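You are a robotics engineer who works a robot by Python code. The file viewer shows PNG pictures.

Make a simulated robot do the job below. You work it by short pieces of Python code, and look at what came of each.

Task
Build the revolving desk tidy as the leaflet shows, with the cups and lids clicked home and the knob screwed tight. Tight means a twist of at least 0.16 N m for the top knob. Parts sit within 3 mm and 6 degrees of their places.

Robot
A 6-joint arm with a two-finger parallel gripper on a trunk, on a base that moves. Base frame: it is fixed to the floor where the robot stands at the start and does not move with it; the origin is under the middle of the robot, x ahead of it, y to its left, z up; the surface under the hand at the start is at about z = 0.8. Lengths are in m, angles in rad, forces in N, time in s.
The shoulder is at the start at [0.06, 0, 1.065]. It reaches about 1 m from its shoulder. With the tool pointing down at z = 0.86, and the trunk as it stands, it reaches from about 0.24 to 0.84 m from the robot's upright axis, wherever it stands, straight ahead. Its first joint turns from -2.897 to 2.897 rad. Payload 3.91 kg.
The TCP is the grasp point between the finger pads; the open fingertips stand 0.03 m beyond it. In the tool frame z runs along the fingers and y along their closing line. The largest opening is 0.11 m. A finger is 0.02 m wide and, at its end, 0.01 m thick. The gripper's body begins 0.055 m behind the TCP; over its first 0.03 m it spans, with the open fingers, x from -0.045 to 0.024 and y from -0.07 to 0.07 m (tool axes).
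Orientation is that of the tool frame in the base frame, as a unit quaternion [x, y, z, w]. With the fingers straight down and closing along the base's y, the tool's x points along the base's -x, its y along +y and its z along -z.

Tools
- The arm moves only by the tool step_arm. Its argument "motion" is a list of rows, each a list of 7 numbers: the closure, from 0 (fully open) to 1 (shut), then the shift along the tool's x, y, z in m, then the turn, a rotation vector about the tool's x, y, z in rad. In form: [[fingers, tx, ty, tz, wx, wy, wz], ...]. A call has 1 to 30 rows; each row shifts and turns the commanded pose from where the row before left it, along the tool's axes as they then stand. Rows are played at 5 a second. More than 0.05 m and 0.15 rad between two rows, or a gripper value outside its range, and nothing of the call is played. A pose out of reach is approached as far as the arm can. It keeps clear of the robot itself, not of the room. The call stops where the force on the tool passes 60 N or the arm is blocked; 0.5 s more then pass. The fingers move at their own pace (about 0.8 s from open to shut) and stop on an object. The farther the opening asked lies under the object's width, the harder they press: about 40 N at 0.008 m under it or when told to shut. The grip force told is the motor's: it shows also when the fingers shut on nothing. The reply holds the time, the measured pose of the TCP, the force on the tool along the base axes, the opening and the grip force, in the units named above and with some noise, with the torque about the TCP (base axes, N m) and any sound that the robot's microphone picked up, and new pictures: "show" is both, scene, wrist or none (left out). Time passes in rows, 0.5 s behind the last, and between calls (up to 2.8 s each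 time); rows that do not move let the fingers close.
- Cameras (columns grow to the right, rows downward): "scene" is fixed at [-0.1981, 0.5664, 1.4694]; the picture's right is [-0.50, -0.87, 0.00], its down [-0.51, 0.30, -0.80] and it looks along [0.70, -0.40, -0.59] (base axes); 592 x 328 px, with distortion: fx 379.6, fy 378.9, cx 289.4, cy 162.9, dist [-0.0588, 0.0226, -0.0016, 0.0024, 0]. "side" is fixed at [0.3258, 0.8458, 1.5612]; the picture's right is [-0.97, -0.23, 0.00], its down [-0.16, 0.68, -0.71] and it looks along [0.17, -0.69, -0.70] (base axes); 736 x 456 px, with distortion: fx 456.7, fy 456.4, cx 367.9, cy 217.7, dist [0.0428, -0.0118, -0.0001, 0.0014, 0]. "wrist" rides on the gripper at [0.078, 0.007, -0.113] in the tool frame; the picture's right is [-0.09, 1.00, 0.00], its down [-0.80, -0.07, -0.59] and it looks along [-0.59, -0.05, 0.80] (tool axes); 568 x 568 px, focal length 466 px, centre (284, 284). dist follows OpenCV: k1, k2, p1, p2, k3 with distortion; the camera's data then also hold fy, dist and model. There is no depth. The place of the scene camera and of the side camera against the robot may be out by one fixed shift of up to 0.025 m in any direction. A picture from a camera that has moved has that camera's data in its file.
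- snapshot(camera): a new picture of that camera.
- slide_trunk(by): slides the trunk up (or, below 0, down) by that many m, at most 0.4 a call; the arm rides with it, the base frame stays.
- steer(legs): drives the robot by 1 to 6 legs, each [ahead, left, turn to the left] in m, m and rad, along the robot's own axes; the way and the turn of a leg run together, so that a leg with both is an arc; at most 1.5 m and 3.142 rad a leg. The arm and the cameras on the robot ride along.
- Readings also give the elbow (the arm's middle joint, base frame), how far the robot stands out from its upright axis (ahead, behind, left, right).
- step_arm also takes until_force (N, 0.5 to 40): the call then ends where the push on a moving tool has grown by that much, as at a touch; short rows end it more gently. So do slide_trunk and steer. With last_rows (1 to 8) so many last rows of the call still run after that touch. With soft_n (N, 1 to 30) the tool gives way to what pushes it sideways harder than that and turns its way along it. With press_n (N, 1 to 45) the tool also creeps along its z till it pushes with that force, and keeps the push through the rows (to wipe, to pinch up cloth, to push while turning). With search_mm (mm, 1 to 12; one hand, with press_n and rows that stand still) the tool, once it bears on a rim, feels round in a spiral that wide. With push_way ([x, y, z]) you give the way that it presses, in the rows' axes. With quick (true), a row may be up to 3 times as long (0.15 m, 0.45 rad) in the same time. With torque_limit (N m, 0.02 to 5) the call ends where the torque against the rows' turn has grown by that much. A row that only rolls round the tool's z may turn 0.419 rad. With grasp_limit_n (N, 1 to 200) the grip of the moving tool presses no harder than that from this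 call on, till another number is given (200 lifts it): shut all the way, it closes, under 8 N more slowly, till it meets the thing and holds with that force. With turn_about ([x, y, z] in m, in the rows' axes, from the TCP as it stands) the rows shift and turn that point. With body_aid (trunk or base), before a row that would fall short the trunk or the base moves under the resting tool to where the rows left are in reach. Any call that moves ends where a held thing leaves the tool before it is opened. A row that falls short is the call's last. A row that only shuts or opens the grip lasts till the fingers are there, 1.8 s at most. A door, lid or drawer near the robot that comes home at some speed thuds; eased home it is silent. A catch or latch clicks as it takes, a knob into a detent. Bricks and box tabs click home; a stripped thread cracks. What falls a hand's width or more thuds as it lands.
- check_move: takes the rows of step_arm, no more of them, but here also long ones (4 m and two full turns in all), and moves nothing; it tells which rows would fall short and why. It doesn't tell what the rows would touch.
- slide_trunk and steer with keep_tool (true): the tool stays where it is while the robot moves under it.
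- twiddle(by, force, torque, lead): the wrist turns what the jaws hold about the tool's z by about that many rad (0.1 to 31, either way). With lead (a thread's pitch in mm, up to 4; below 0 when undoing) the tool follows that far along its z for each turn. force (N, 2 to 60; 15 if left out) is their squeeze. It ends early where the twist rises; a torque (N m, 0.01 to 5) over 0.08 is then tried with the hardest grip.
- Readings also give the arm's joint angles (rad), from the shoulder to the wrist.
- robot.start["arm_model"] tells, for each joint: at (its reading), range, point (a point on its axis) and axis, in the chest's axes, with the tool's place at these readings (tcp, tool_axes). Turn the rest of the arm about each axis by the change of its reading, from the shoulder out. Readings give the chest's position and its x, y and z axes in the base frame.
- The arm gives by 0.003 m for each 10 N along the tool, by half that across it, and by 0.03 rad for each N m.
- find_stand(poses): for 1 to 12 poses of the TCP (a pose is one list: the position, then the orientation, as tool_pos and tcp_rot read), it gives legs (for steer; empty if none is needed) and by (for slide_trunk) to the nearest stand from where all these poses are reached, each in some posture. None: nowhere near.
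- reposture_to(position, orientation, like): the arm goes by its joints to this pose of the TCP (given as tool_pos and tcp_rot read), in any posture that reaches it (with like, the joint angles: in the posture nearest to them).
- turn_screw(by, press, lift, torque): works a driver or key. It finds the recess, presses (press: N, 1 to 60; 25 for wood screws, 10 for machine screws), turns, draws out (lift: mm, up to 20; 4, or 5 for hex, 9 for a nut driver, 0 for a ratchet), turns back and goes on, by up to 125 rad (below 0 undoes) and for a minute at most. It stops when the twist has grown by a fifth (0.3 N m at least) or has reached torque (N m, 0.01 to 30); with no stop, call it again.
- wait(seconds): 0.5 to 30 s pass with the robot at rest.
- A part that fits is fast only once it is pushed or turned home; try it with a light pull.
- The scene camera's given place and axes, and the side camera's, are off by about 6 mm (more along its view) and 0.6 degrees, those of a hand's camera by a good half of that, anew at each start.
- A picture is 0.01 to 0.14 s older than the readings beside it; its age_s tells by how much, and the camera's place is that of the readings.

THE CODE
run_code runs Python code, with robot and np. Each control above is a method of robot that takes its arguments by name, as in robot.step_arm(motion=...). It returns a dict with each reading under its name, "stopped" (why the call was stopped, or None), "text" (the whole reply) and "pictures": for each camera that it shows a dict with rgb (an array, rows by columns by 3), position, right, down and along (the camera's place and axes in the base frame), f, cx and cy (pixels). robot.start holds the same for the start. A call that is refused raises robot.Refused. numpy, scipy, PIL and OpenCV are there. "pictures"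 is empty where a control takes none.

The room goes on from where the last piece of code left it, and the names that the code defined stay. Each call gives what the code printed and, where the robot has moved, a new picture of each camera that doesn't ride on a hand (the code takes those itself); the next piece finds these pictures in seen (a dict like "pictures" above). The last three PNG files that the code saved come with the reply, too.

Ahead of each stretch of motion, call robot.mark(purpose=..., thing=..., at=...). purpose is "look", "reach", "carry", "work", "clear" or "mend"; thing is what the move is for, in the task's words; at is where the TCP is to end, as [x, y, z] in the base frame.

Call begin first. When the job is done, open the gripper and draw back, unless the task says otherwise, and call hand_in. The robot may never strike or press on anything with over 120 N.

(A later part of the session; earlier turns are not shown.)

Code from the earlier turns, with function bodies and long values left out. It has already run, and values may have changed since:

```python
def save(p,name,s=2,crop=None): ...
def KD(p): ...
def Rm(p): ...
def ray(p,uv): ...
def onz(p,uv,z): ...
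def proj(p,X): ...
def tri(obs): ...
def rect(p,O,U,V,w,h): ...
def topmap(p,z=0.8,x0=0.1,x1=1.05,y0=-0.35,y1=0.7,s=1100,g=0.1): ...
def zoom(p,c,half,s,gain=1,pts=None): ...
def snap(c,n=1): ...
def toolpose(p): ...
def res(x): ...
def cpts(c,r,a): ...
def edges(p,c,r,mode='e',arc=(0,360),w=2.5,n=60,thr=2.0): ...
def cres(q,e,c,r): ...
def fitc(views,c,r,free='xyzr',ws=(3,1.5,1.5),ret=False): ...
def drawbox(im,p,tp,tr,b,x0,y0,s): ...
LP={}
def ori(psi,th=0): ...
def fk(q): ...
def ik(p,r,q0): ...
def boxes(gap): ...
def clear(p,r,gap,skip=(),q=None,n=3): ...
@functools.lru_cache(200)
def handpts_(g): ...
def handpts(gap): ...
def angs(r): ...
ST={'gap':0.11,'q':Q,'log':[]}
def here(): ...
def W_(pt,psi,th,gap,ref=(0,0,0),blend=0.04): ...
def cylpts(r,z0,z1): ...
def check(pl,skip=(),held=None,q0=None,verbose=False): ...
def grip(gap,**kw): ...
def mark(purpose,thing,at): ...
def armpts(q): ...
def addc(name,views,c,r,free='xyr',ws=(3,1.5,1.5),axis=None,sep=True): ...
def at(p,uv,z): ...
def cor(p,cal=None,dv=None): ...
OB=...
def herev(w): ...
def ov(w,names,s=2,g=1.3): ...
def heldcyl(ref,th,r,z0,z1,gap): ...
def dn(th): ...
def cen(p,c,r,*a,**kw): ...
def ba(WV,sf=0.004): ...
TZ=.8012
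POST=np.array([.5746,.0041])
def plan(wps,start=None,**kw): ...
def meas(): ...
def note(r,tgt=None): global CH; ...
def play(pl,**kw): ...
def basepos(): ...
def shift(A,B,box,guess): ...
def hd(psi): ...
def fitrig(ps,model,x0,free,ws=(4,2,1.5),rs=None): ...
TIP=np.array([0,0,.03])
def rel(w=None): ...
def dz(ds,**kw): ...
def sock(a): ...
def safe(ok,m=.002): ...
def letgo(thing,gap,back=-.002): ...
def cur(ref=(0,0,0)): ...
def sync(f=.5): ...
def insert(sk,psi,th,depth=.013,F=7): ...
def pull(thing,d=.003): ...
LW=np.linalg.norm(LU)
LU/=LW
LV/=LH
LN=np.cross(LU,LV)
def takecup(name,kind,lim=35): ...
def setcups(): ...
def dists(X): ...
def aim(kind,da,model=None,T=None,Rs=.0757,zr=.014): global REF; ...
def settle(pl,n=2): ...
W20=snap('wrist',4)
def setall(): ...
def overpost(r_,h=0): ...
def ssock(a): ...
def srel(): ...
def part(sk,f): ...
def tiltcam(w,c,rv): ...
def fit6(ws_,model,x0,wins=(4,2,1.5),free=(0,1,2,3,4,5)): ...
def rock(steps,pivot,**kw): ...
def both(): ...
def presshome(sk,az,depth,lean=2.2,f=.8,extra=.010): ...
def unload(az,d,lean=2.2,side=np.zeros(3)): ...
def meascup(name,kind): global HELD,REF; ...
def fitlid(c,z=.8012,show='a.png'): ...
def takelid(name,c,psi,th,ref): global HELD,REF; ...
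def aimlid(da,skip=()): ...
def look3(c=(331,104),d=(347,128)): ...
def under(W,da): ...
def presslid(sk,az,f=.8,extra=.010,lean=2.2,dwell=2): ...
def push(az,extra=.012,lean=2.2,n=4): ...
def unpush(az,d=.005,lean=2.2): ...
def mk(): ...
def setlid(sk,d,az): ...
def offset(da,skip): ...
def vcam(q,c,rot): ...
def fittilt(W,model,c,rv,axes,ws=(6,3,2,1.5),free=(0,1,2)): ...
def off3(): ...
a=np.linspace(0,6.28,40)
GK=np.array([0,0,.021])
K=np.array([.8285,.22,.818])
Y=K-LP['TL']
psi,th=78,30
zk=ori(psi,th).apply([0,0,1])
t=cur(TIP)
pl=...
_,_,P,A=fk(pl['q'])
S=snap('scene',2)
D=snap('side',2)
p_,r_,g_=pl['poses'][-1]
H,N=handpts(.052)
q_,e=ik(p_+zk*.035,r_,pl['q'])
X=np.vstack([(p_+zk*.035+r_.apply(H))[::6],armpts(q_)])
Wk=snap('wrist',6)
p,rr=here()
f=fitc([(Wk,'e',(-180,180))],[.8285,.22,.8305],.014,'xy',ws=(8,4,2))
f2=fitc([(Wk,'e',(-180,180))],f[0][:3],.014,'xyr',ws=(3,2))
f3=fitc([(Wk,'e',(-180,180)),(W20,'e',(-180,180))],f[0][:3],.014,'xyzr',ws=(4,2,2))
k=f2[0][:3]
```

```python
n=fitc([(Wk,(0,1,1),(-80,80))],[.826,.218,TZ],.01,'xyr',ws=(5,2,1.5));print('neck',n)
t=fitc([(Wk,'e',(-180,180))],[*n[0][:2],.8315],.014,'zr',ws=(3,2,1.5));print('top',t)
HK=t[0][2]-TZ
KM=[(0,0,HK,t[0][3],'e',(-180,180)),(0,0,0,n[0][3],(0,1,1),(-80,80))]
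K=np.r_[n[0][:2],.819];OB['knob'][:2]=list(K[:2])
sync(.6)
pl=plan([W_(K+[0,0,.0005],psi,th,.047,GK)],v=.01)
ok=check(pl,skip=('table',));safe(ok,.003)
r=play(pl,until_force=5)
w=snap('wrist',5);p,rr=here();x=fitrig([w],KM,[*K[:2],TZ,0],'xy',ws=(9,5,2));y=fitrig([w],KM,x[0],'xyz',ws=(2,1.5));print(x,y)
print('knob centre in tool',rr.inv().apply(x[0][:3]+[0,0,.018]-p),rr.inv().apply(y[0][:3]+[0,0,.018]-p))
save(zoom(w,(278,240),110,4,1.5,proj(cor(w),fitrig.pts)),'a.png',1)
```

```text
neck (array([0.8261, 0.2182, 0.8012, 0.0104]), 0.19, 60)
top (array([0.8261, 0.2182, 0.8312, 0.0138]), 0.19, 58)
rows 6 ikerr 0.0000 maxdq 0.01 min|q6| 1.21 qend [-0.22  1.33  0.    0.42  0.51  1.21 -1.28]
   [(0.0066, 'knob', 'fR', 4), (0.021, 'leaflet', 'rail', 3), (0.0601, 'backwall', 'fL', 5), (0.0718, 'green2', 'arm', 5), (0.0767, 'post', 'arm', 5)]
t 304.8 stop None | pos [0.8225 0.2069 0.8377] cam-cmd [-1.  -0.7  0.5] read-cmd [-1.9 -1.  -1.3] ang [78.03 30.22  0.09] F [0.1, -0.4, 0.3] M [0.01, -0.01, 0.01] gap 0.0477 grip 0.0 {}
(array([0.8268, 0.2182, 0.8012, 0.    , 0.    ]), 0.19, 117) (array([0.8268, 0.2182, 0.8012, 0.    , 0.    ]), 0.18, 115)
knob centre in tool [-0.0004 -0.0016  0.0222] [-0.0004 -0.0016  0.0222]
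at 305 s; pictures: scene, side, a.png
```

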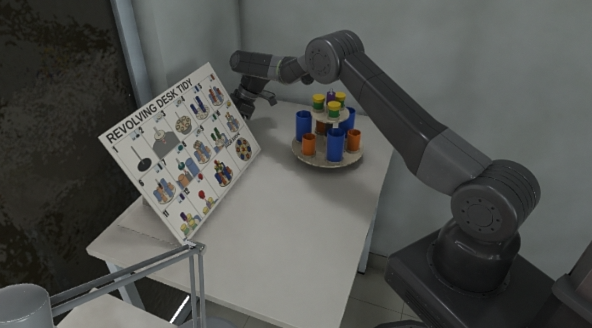

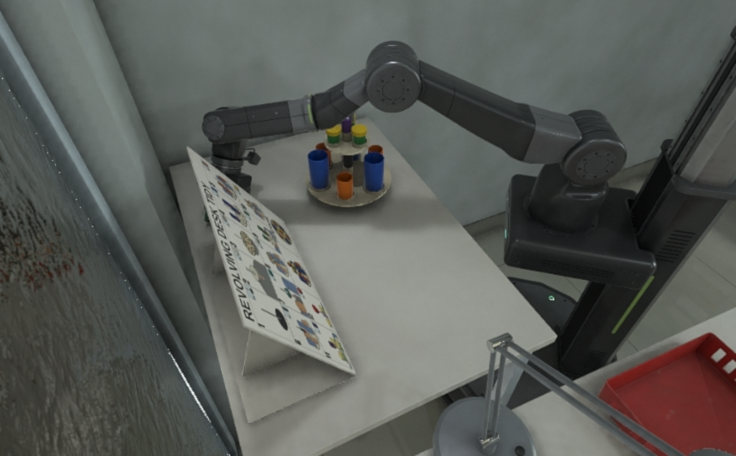

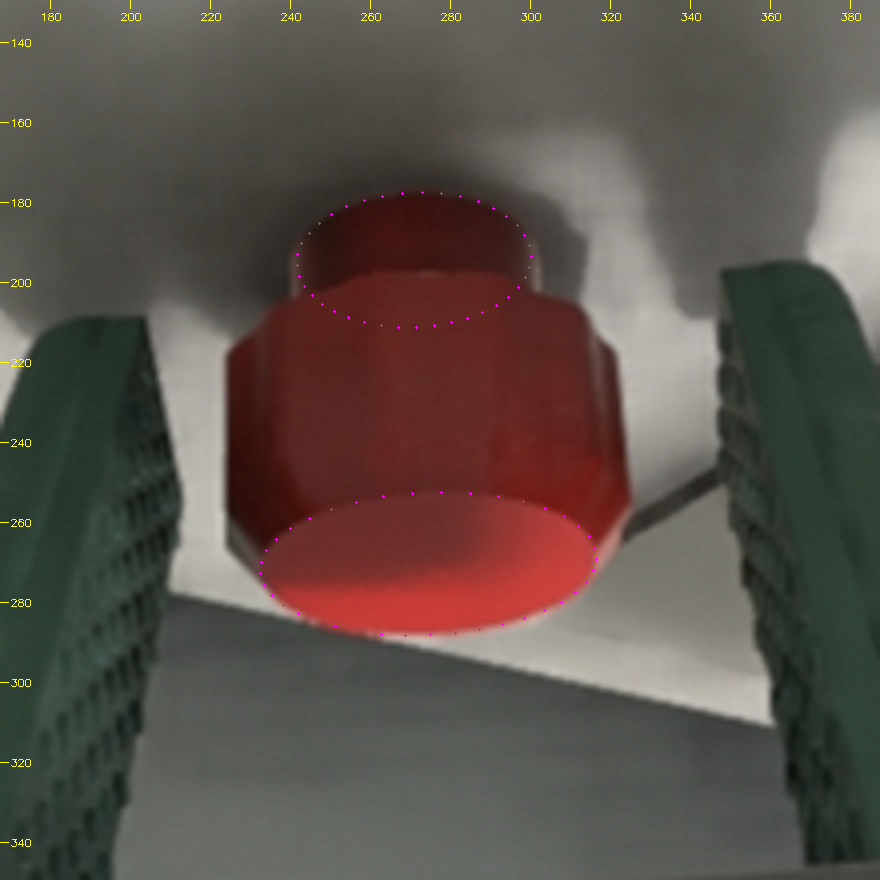

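```python
ST['gap']=.02;r=dz([ST['RC'].apply([0,-.0012,0]),0,0],grasp_limit_n=45)
w=snap('wrist',6);Wk2=w;p,rr=here();x=fitrig([w],KM,[*K[:2],TZ,0],'xy',ws=(9,5,2));y=fitrig([w],KM,x[0],'xyz',ws=(2,1.5));print(x,y)
z=fittilt(w,KM,y[0][:3],[0,0],[rr.apply([0,1,0]),hd(psi)],ws=(2,1.5));print(z)
print('foot in tool',rr.inv().apply(x[0][:3]-p),rr.inv().apply(y[0][:3]-p),rr.inv().apply(z[0][:3]-p))
save(zoom(w,(278,240),110,4,1.5,fittilt.uv),'a.png',1)
```

```text
t 305.4 stop None | pos [0.8247 0.2083 0.839 ] cam-cmd [0.4 0.8 1.5] read-cmd [-1.2  0.7  0.4] ang [78.03 30.24 -0.06] F [0.0, 0.2, 0.3] M [-0.01, -0.04, 0.04] gap 0.0323 grip 40.5 {'mean force': [0.34, 0.53, 0.38]}
(array([0.8277, 0.219 , 0.8012, 0.    , 0.    ]), 0.13, 114) (array([0.8277, 0.2191, 0.8011, 0.    , 0.    ]), 0.1, 119)
(array([0.8277, 0.2191, 0.8011, 0.0663, 0.0201]), 0.11, 119)
foot in tool [0.0098 0.0001 0.0382] [0.0097 0.0001 0.0384] [0.0097 0.0001 0.0384]
at 305 s; pictures: scene, side, a.png
```

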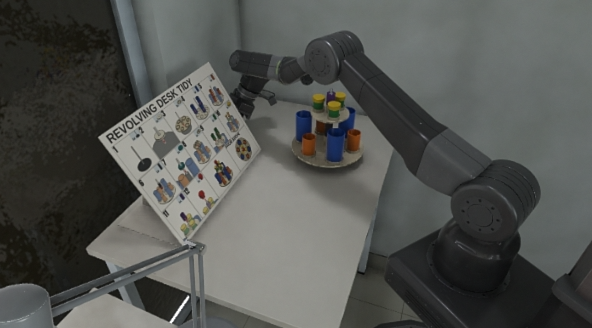

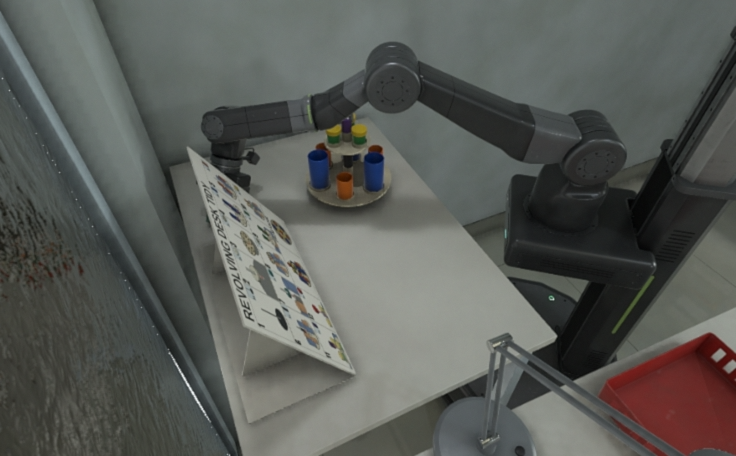

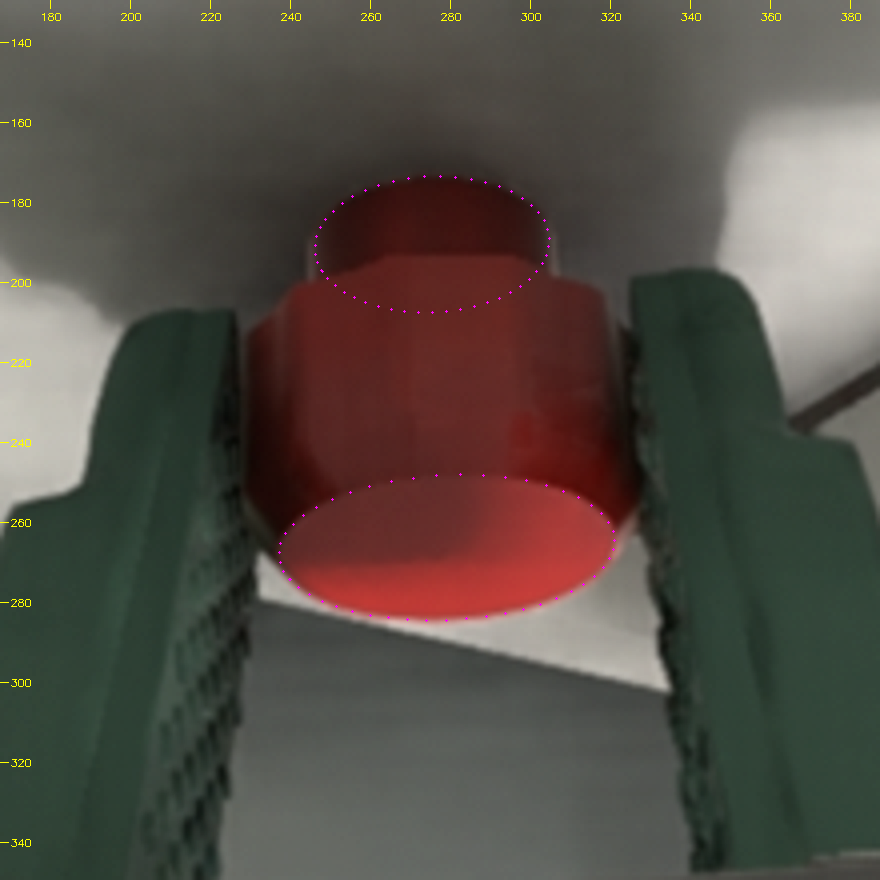

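```python
REF=np.array([.0097,.0001,.0383]);HELD=heldcyl(REF,30,.0168,0,.03,.033);del OB['knob'];sync(.4)
b=cur(REF);psi2=35
pl=settle(plan([W_(b-zk*.12+[0,0,.01],psi,30,.02,REF,blend=.06),W_([.69,.05,1.062],50,30,.02,REF,blend=.06),W_([*POST,1.062],psi2,30,.02,REF,blend=.02),W_([*POST,1.029],psi2,30,.02,REF)]),2)
ok=check(pl,held=HELD,skip=('table',));safe(ok,.003)
mark('carry','red knob',np.r_[POST,1.013]-ori(psi2,30).apply(REF))
r=play(pl)
W,S,D,b=overpost(.0104,.009)
P_=np.vstack([cpts([*POST,1.0155],.003,a),cpts([*POST,1.002],.005,a),cpts([*POST,1.002],.012,a)])
save(zoom(W,(276,160),70,7,1.6,proj(cor(W),np.vstack([P_,cpts(b,.0104,a)]))),'a.png',1)
p,rr=here();print(fittilt(W,KM,b,[0,0],[rr.apply([0,1,0]),hd(psi2)],ws=(3,2,1.5)))
```

```text
rows 17 ikerr 0.0000 maxdq 0.12 min|q6| 0.85 qend [ 0.    0.35  0.    1.54  0.39  0.85 -0.81]
   [(0.0144, 'post', 'held', 14), (0.0214, 'leaflet', 'rail', 0), (0.0239, 'post', 'fR', 14), (0.027, 'purple', 'held', 14), (0.0346, 'purple', 'fR', 14), (0.042, 'green1', 'held', 14)]
t 308.9 stop None | pos [ 0.5648 -0.0031  1.0657] cam-cmd [-0.9 -1.7 -0.9] read-cmd [-1.2  0.  -2.5] ang [34.88 30.21 -0.01] F [-0.3, -0.5, -0.2] M [-0.05, 0.02, -0.01] gap 0.0323 grip 39.8 {'mean force': [0.07, -0.07, -0.4]}
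foot [0.5738 0.0025 1.0281]
(array([ 0.5738,  0.0025,  1.0281, -0.0531,  0.0563]), 0.2, 119)
at 309 s; pictures: scene, side, b.png, a.png
```

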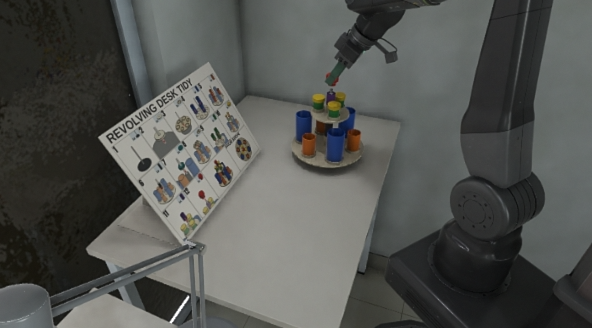

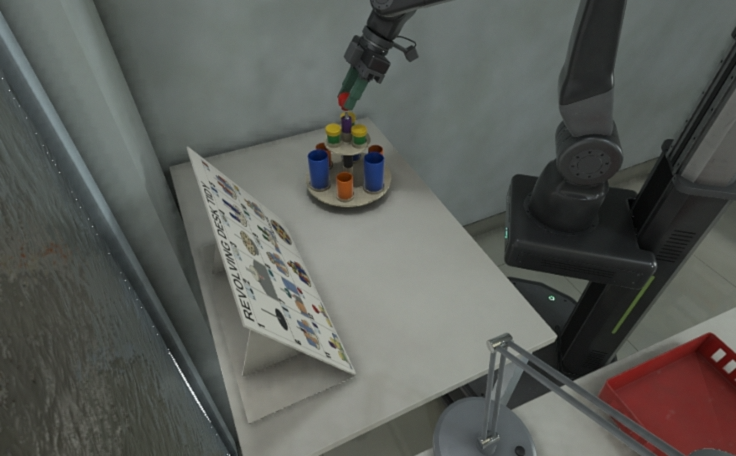

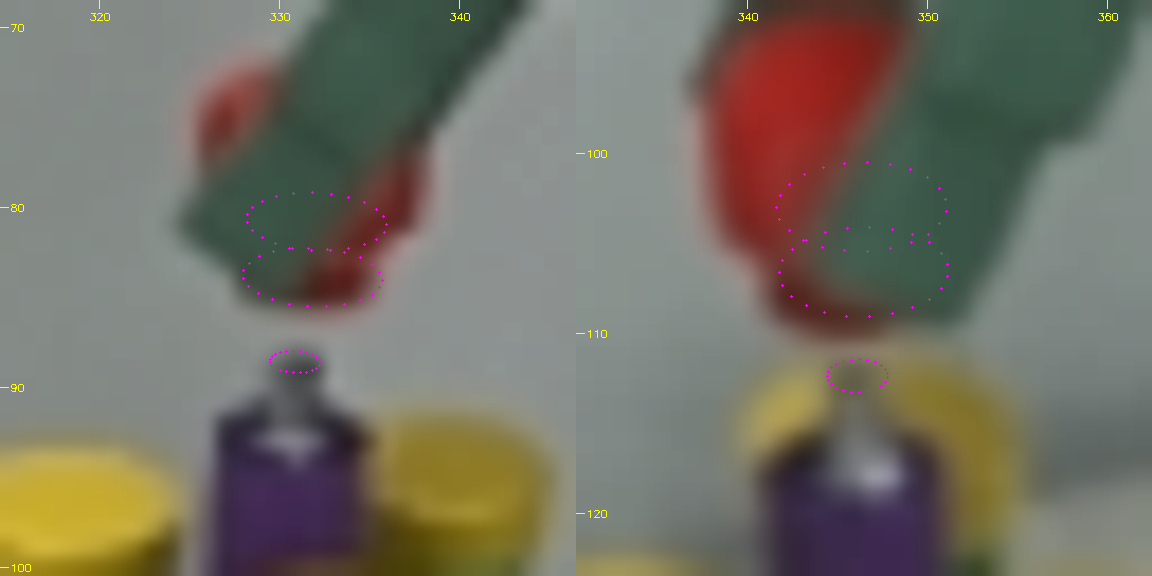

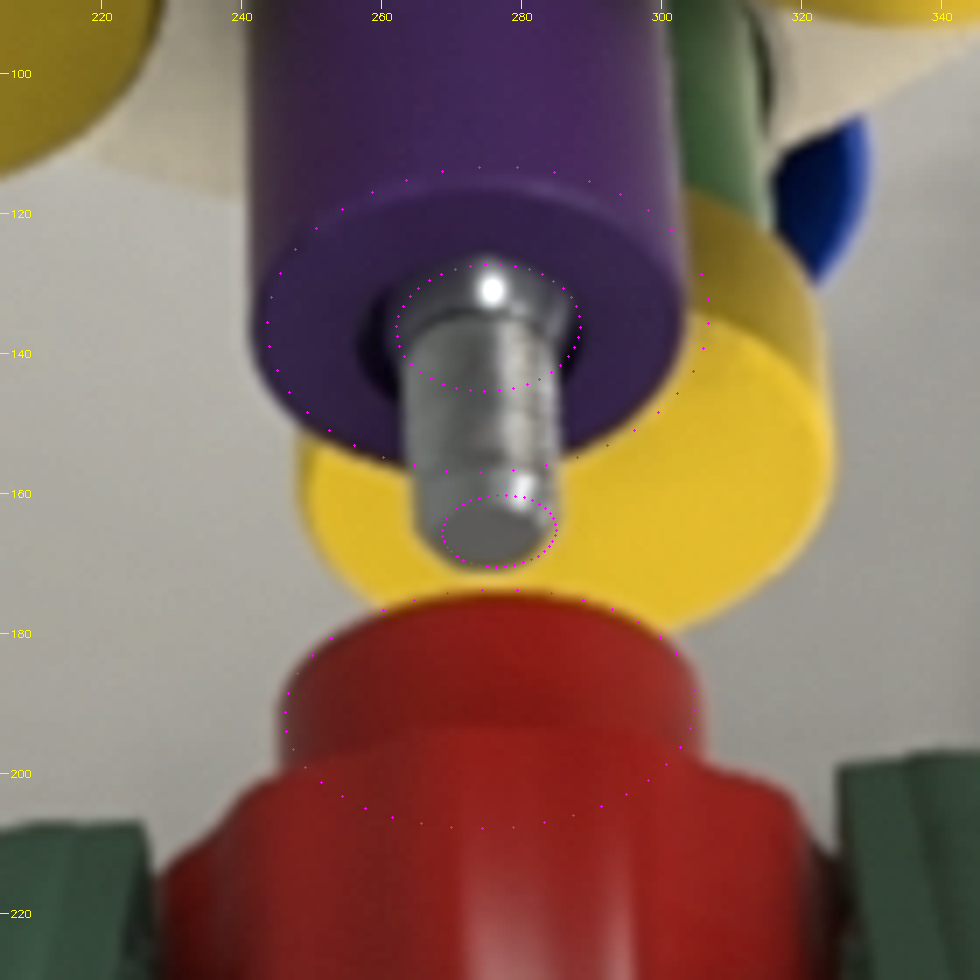

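```python
Wk3,Sk3,Dk3,bk3=W,S,D,b
r=dz([[0,.0002,-.003],-.003,-.002,-.0015,-.0012,-.0012,-.0012,-.0012,-.0012,-.0012],until_force=3)
W,S,D,b=overpost(.0104,.009)
save(zoom(W,(276,180),70,7,1.6,proj(cor(W),np.vstack([P_,cpts(b,.0104,a)]))),'a.png',1)
p,rr=here();print(fittilt(W,KM,b,[0,0],[rr.apply([0,1,0]),hd(psi2)],ws=(3,2,1.5)))
for w_ in (Wk3,W):
    f=fitc([(w_,'e',(-110,110))],[*POST,1.002],.006,'xy',ws=(4,2,1.5));print(f)
```

```text
t 311.4 stop None | pos [ 0.5651 -0.0035  1.0505] cam-cmd [-1.4 -2.4  0.6] read-cmd [-0.1 -0.5 -1. ] ang [35.01 30.16  0.19] F [-0.4, 1.2, -0.5] M [0.06, 0.02, -0.01] gap 0.0323 grip 40.2 {}
foot [0.5732 0.0021 1.0129]
(array([ 0.5736,  0.0026,  1.0127, -0.2664,  0.5121]), 0.3, 117)
(array([0.5759, 0.0058, 1.002 , 0.006 ]), 0.49, 37)
(array([0.5739, 0.0041, 1.002 , 0.006 ]), 0.42, 37)
at 311 s; pictures: scene, side, b.png, a.png
```

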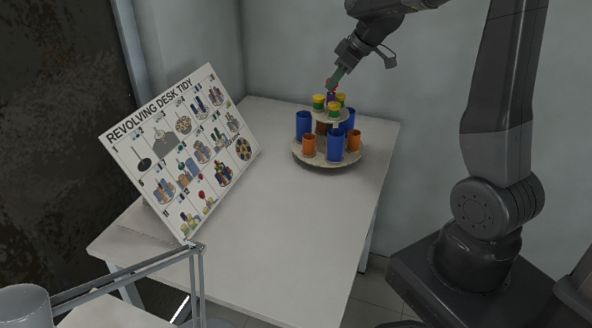

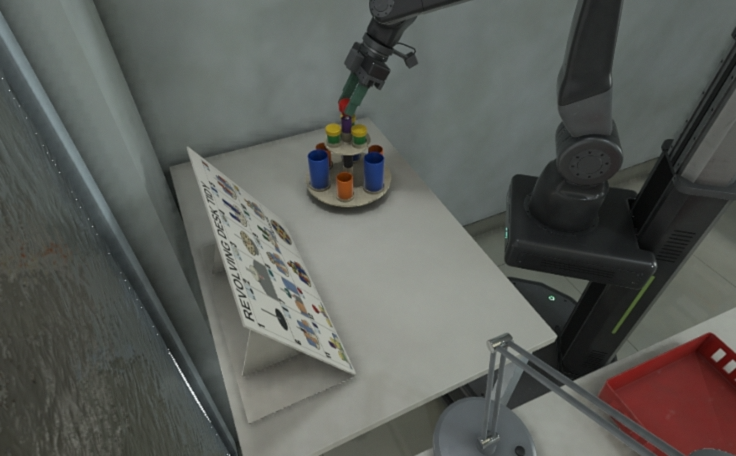

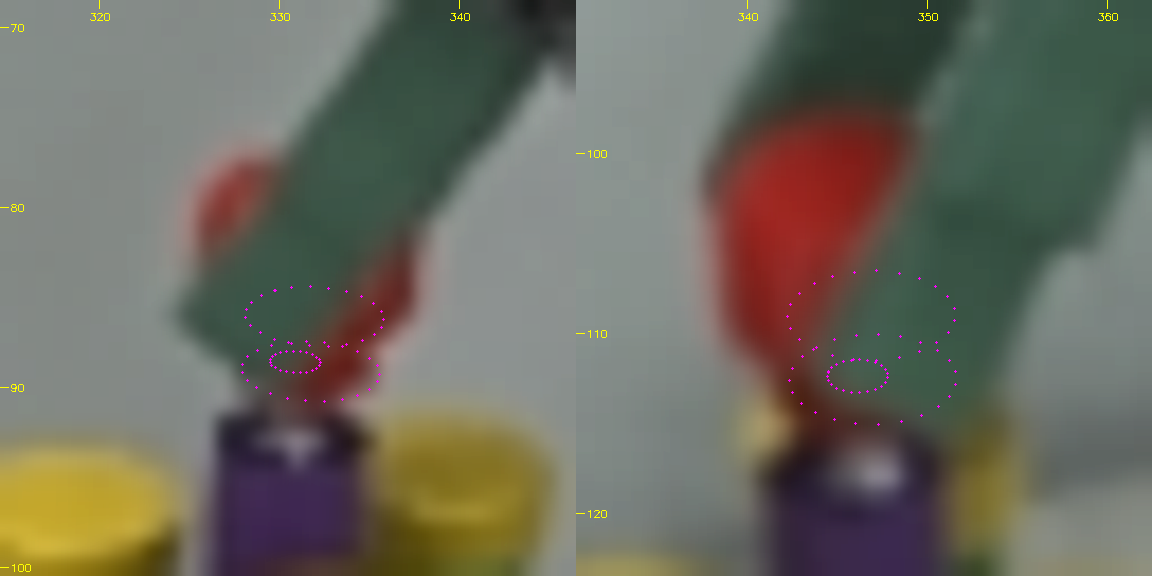

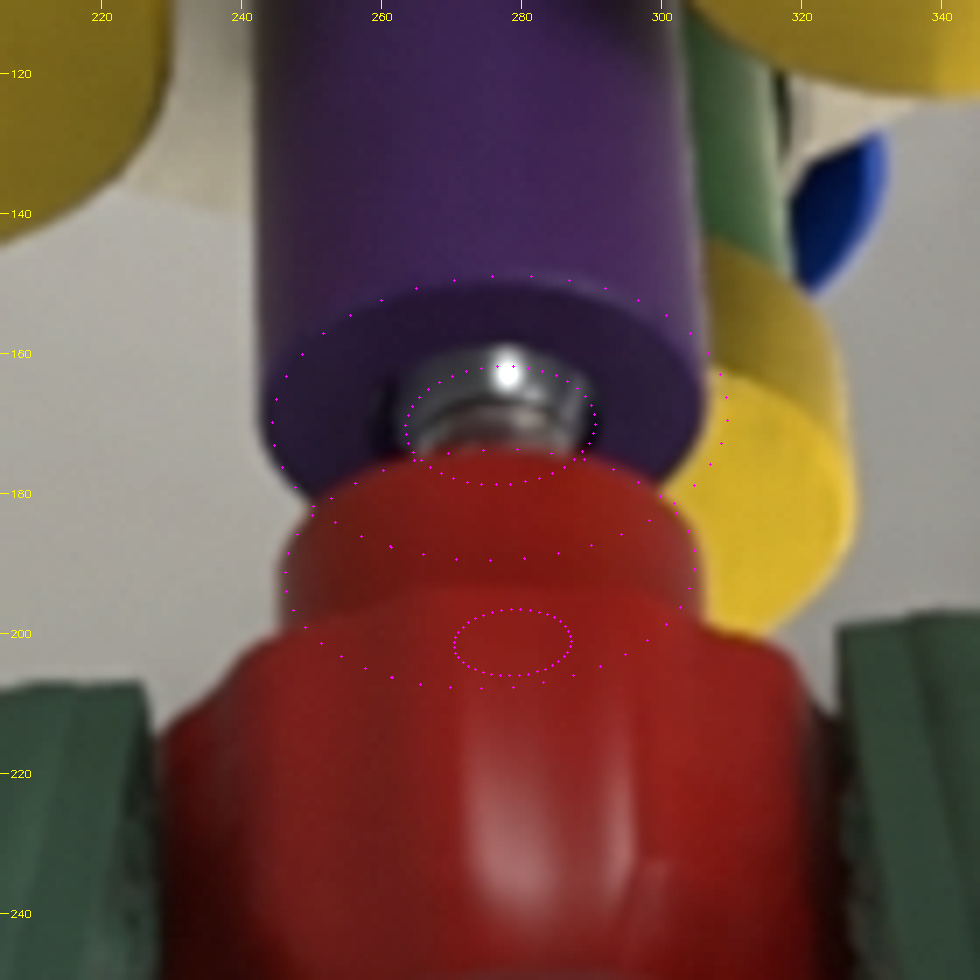

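```python
r=dz([-.001]*6,until_force=3)
W,S,D,b=overpost(.0104,.009)
save(zoom(W,(276,180),70,7,1.6,proj(cor(W),np.vstack([P_,cpts(b,.0104,a)]))),'a.png',1)
p,rr=here();print(fittilt(W,KM,b,[0,0],[rr.apply([0,1,0]),hd(psi2)],ws=(3,2,1.5)))
print(r['text'][:600])
```

```text
t 312.9 stop stopped in row 5: the force on the tool changed by as much as was asked; the commanded pose now lies on the row's line, as far along as the tool got | pos [ 0.5646 -0.0029  1.0472] cam-cmd [-0.6 -0.9  0.2] read-cmd [-2.  -0.7 -1. ] ang [34.87 30.18  0.12] F [-1.5, 3.4, -0.1] M [-0.01, 0.01, 0.03] gap 0.0323 grip 40.3 {}
foot [0.5741 0.0035 1.0094]
(array([ 0.5747,  0.0042,  1.0091, -0.3947,  0.5306]), 0.25, 113)
clock: 312.9
tool_pos: [0.5639, -0.0026, 1.0462]
tcp_rot: [-0.291, 0.921, 0.079, 0.247]
ft_force: [-1.5, 3.4, -0.1]
moment: [-0.01, 0.01, 0.03]
finger_gap: 0.0323
gripper_force: 40.3
joint angles: [0.005, 0.375, 0.0, 1.56, 0.412, 0.81, -0.843]
elbow: [0.1679, -0.0001, 1.4255]
joints allow a turn about the tool's z of: [3.84, -2.094]
trunk travel left (down, up): [-0.42, 0.12]
robot x, y, heading: [-0.0011, 0.0016, -0.001]
stands out: [0.598, 0.28, 0.28, 0.28]
chest position: [0.0002, 0.0006, 1.0046]
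chest axes: [[1.0, 0.0001, -0.0007], [-0.0001, 1.0, -0.0003], [0.0007, 0.0003, 1.0]]
stopped in
at 313 s; pictures: scene, side, b.png, a.png
```

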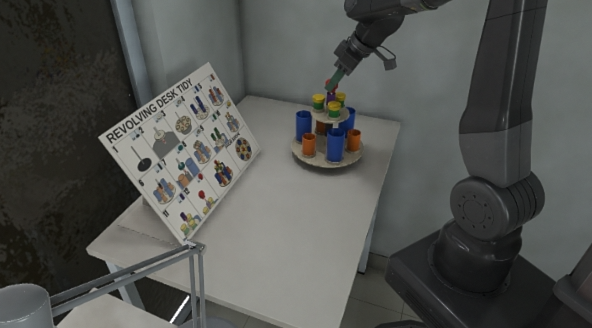

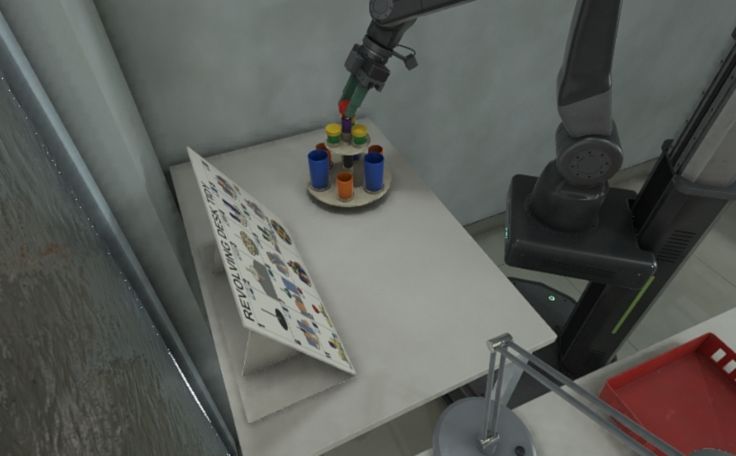

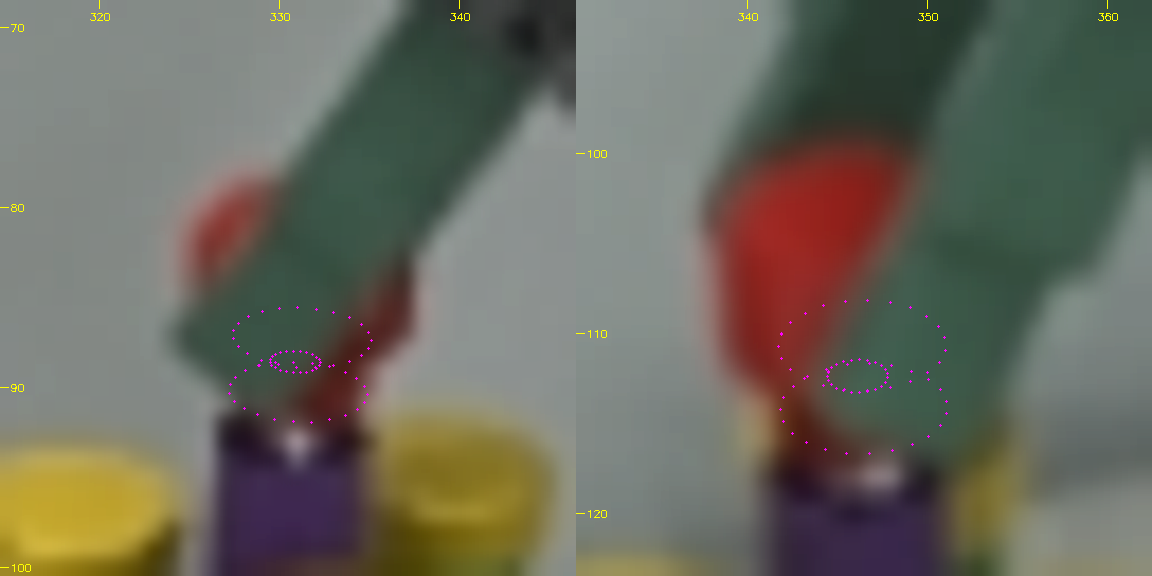

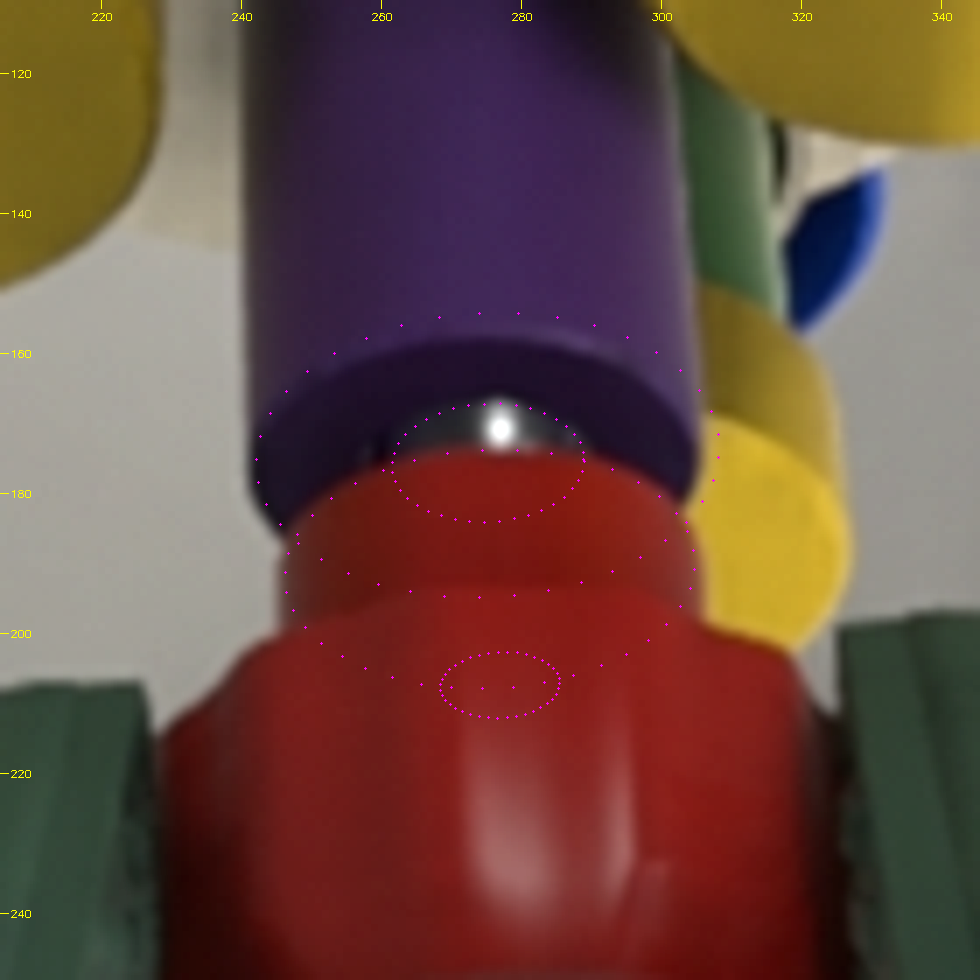

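```python
kc=cur(REF)+[0,0,.018];GKc=ST['RC'].inv().apply(kc-ST['PC']);print(kc,GKc)
tgt=np.r_[POST,1.008+.018]
mark('reach','red knob',tgt+[0,0,.015])
r=grip(.046)
W=snap('wrist',6);p,rr=here();z=fittilt(W,KM,p+rr.apply(REF),[0,0],[rr.apply([0,1,0]),hd(psi2)],ws=(8,4,2,1.5));print(z,rr.inv().apply(z[0][:3]-p))
save(zoom(W,(276,215),100,5,1.6,fittilt.uv),'a.png',1)
```

```text
[0.5746 0.0043 1.0272] [0.0007 0.0001 0.0227]
t 313.6 stop None | pos [ 0.5653 -0.0041  1.0486] cam-cmd [-0.7 -2.4  2. ] read-cmd [-0.5 -1.6 -0. ] ang [34.98 30.23  0.17] F [0.1, -0.1, 0.3] M [0.01, -0.01, -0.06] gap 0.0464 grip 0.1 {'mean force': [-0.13, 1.38, -0.59]}
(array([ 0.5741,  0.0042,  1.0105, -0.497 ,  0.586 ]), 0.23, 115) [0.0089 0.0017 0.0396]
at 314 s; pictures: scene, side, a.png
```

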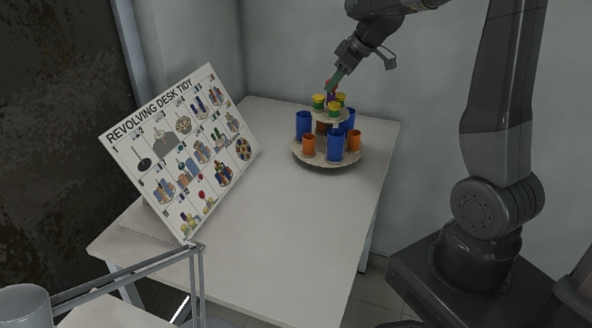

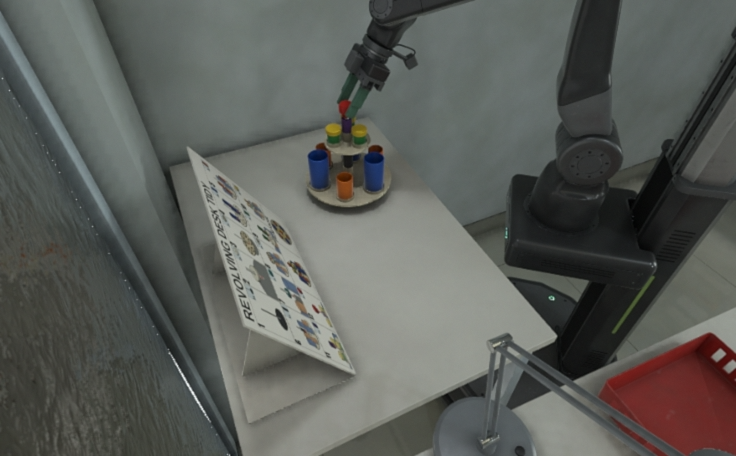

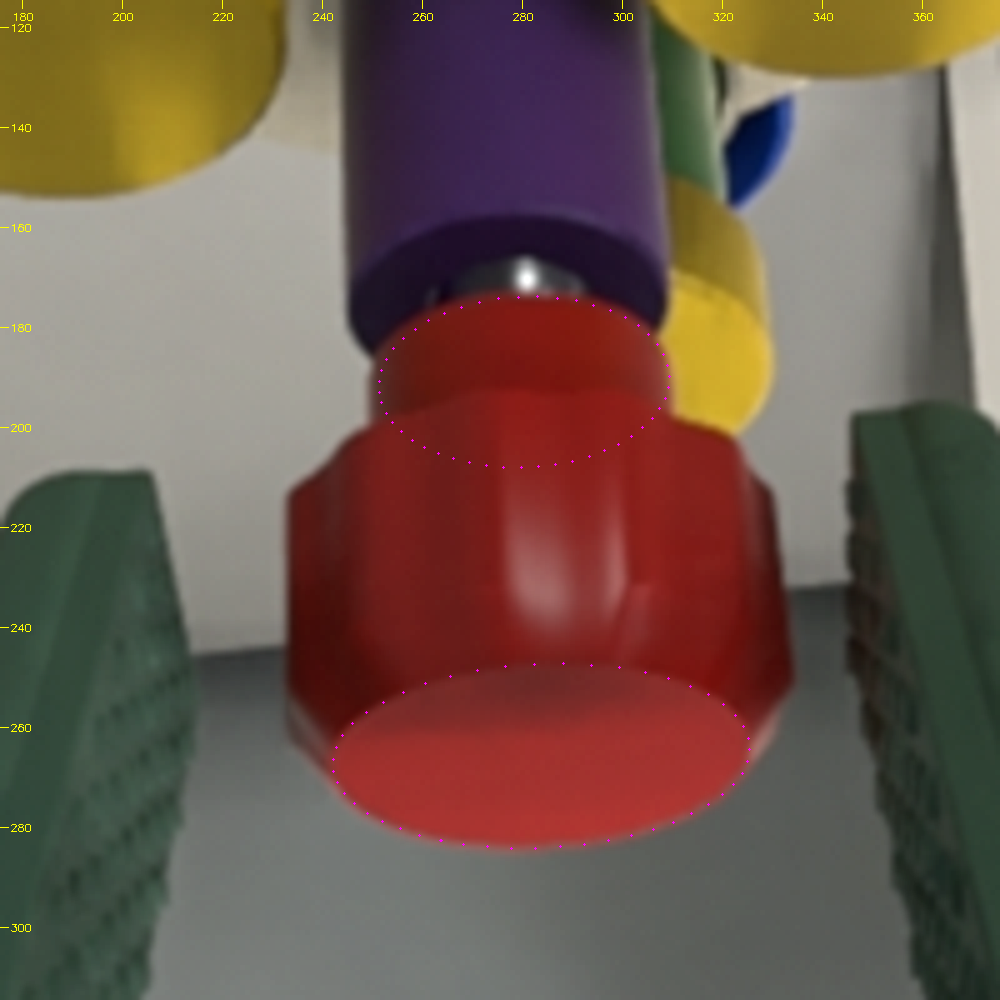

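```python
sync(.6)
OB['knob']=[*POST,.0168,1.009,1.039]
pl=settle(plan([W_([*POST,1.0135],40,0,.046,TIP)]),2)
ok=check(pl,skip=('table',));safe(ok,.003)
r=play(pl)
def knobfit(z0=1.009,show='a.png',n=6):
    W=snap('wrist',n);p,rr=here()
    f=fitc([(W,'e',(-180,180))],[*POST,z0+HK],KM[0][3],'xy',ws=(6,3,2));f=fitc([(W,'e',(-180,180))],f[0][:3],KM[0][3],'xyz',ws=(2,1.5,1.2))
    k=f[0][:3];print('knob top',f,'in tool mm',np.round(rr.inv().apply(k-p)*1e3,1))
    save(zoom(W,(278,245),100,4,1.6,proj(cor(W),np.vstack([cpts(k,KM[0][3],a),cpts(k-[0,0,HK],.0104,a)]))),show,1);return W,k-p
Wv,d=knobfit()
print(r['joints allow a turn about the tool\'s z of'],r['joint angles'])
```

```text
rows 9 ikerr 0.0000 maxdq 0.10 min|q6| 0.84 qend [-0.14  0.54  0.    1.32 -0.    1.28 -0.56]
   [(0.0055, 'knob', 'fR', 0), (0.0159, 'purple', 'fL', 6), (0.0178, 'post', 'fR', 0), (0.0265, 'green1', 'fR', 4), (0.0265, 'green3', 'fL', 4), (0.0308, 'green2', 'fR', 6)]
t 315.5 stop None | pos [0.5741 0.0044 1.0434] cam-cmd [-0.6 -0.1 -0.2] read-cmd [-0.5  1.  -0.8] ang [39.7   0.2  -0.11] F [-0.7, 0.0, -0.2] M [0.0, -0.01, 0.0] gap 0.0464 grip 0.0 {'mean force': [-0.12, 0.22, 0.06]}
knob top (array([0.5732, 0.0033, 1.0398, 0.0138]), 0.12, 54) in tool mm [ 1.1 -0.   3.5]
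[3.491, -2.443] [-0.136, 0.539, 0.0, 1.325, -0.002, 1.274, -0.557]
at 316 s; pictures: scene, side, a.png
```

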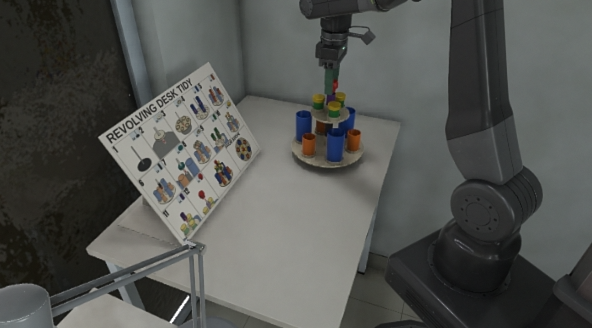

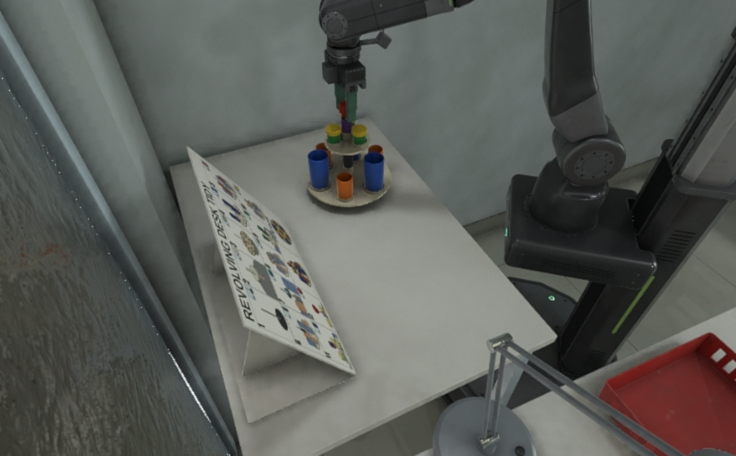

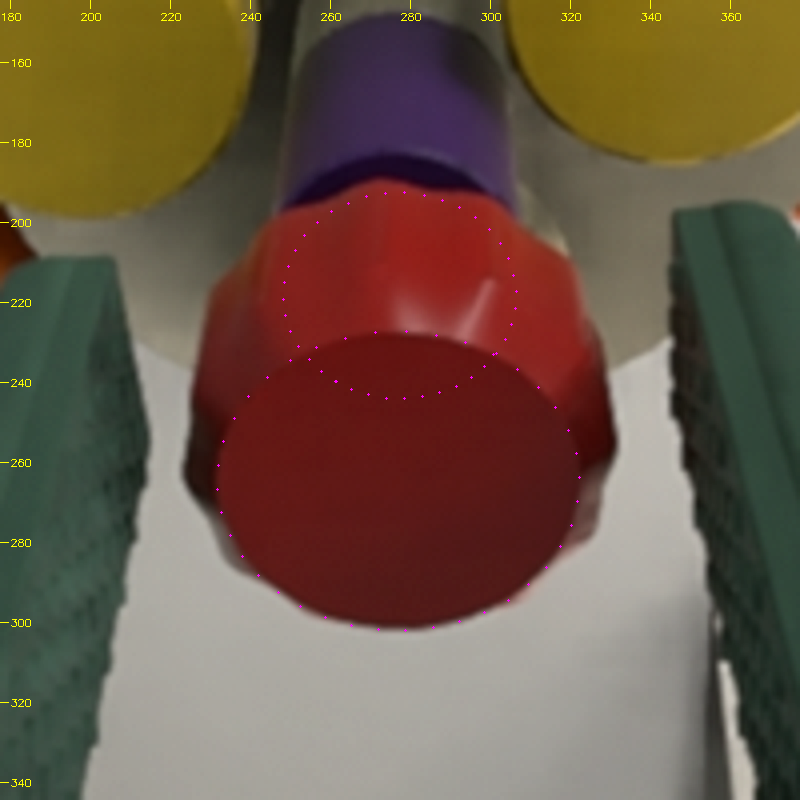

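```python
mark('work','red knob',meas()-[0,0,.006])
ST['gap']=.04;r=dz([ST['RC'].apply([.0007,0,0]),0])
Wv,d=knobfit();S_0=snap('scene',12);D_0=snap('side',12)
assert np.hypot(*d[:2])<.0013
r=robot.twiddle(by=6.28,force=15,lead=1.25);note(r);print(r['text'][-450:])
Wv2,d=knobfit(show='b.png');S_1=snap('scene',12);D_1=snap('side',12)
save(np.vstack([np.hstack([zoom(s,(331,88),16,12,1.3),zoom(d_,(347,112),16,12,1.3)]) for s,d_ in ((S_0,D_0),(S_1,D_1))]),'c.png',1)
```

```text
t 316.5 stop None | pos [0.5739 0.0042 1.0436] cam-cmd [-0.2  0.2  0. ] read-cmd [-0.2  1.2 -0.6] ang [39.7   0.16 -0.08] F [-0.3, 0.7, 0.6] M [-0.03, -0.01, 0.01] gap 0.0405 grip 0.1 {}
knob top (array([0.5731, 0.0034, 1.0398, 0.0138]), 0.15, 54) in tool mm [0.9 0.1 3.7]
t 330.8 stop None | pos [0.5742 0.004  1.0414] cam-cmd [ 0.1 -0.5 -1.4] read-cmd [ 0.1  1.4 -3.7] ang [-139.8     0.57   -0.19] F [0.1, 0.8, -0.1] M [-0.01, -0.02, 0.01] gap 0.0511 grip 0.0 {'mean force': [0.3, 0.23, -0.33], 'fingers rolled': 6.283, 'strokes': 3}
23, -0.33]
moment: [-0.01, -0.02, 0.01]
finger_gap: 0.0511
gripper_force: 0.0
joint angles: [-0.134, 0.545, 0.0, 1.321, 0.0, 1.281, 2.573]
elbow: [0.2375, 0.023, 1.3989]
trunk travel left (down, up): [-0.42, 0.12]
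robot x, y, heading: [-0.0011, 0.0016, -0.001]
stands out: [0.665, 0.28, 0.28, 0.28]
chest position: [0.0007, 0.0005, 1.0046]
chest axes: [[1.0, 0.0, -0.0012], [0.0, 1.0, -0.0002], [0.0012, 0.0002, 1.0]]
fingers rolled: 6.283
strokes: 3
knob top (array([0.5741, 0.0036, 1.0389, 0.0138]), 0.1, 52) in tool mm [ 0.2 -0.4  3.2]
at 331 s; pictures: scene, side, a.png, b.png, c.png
```

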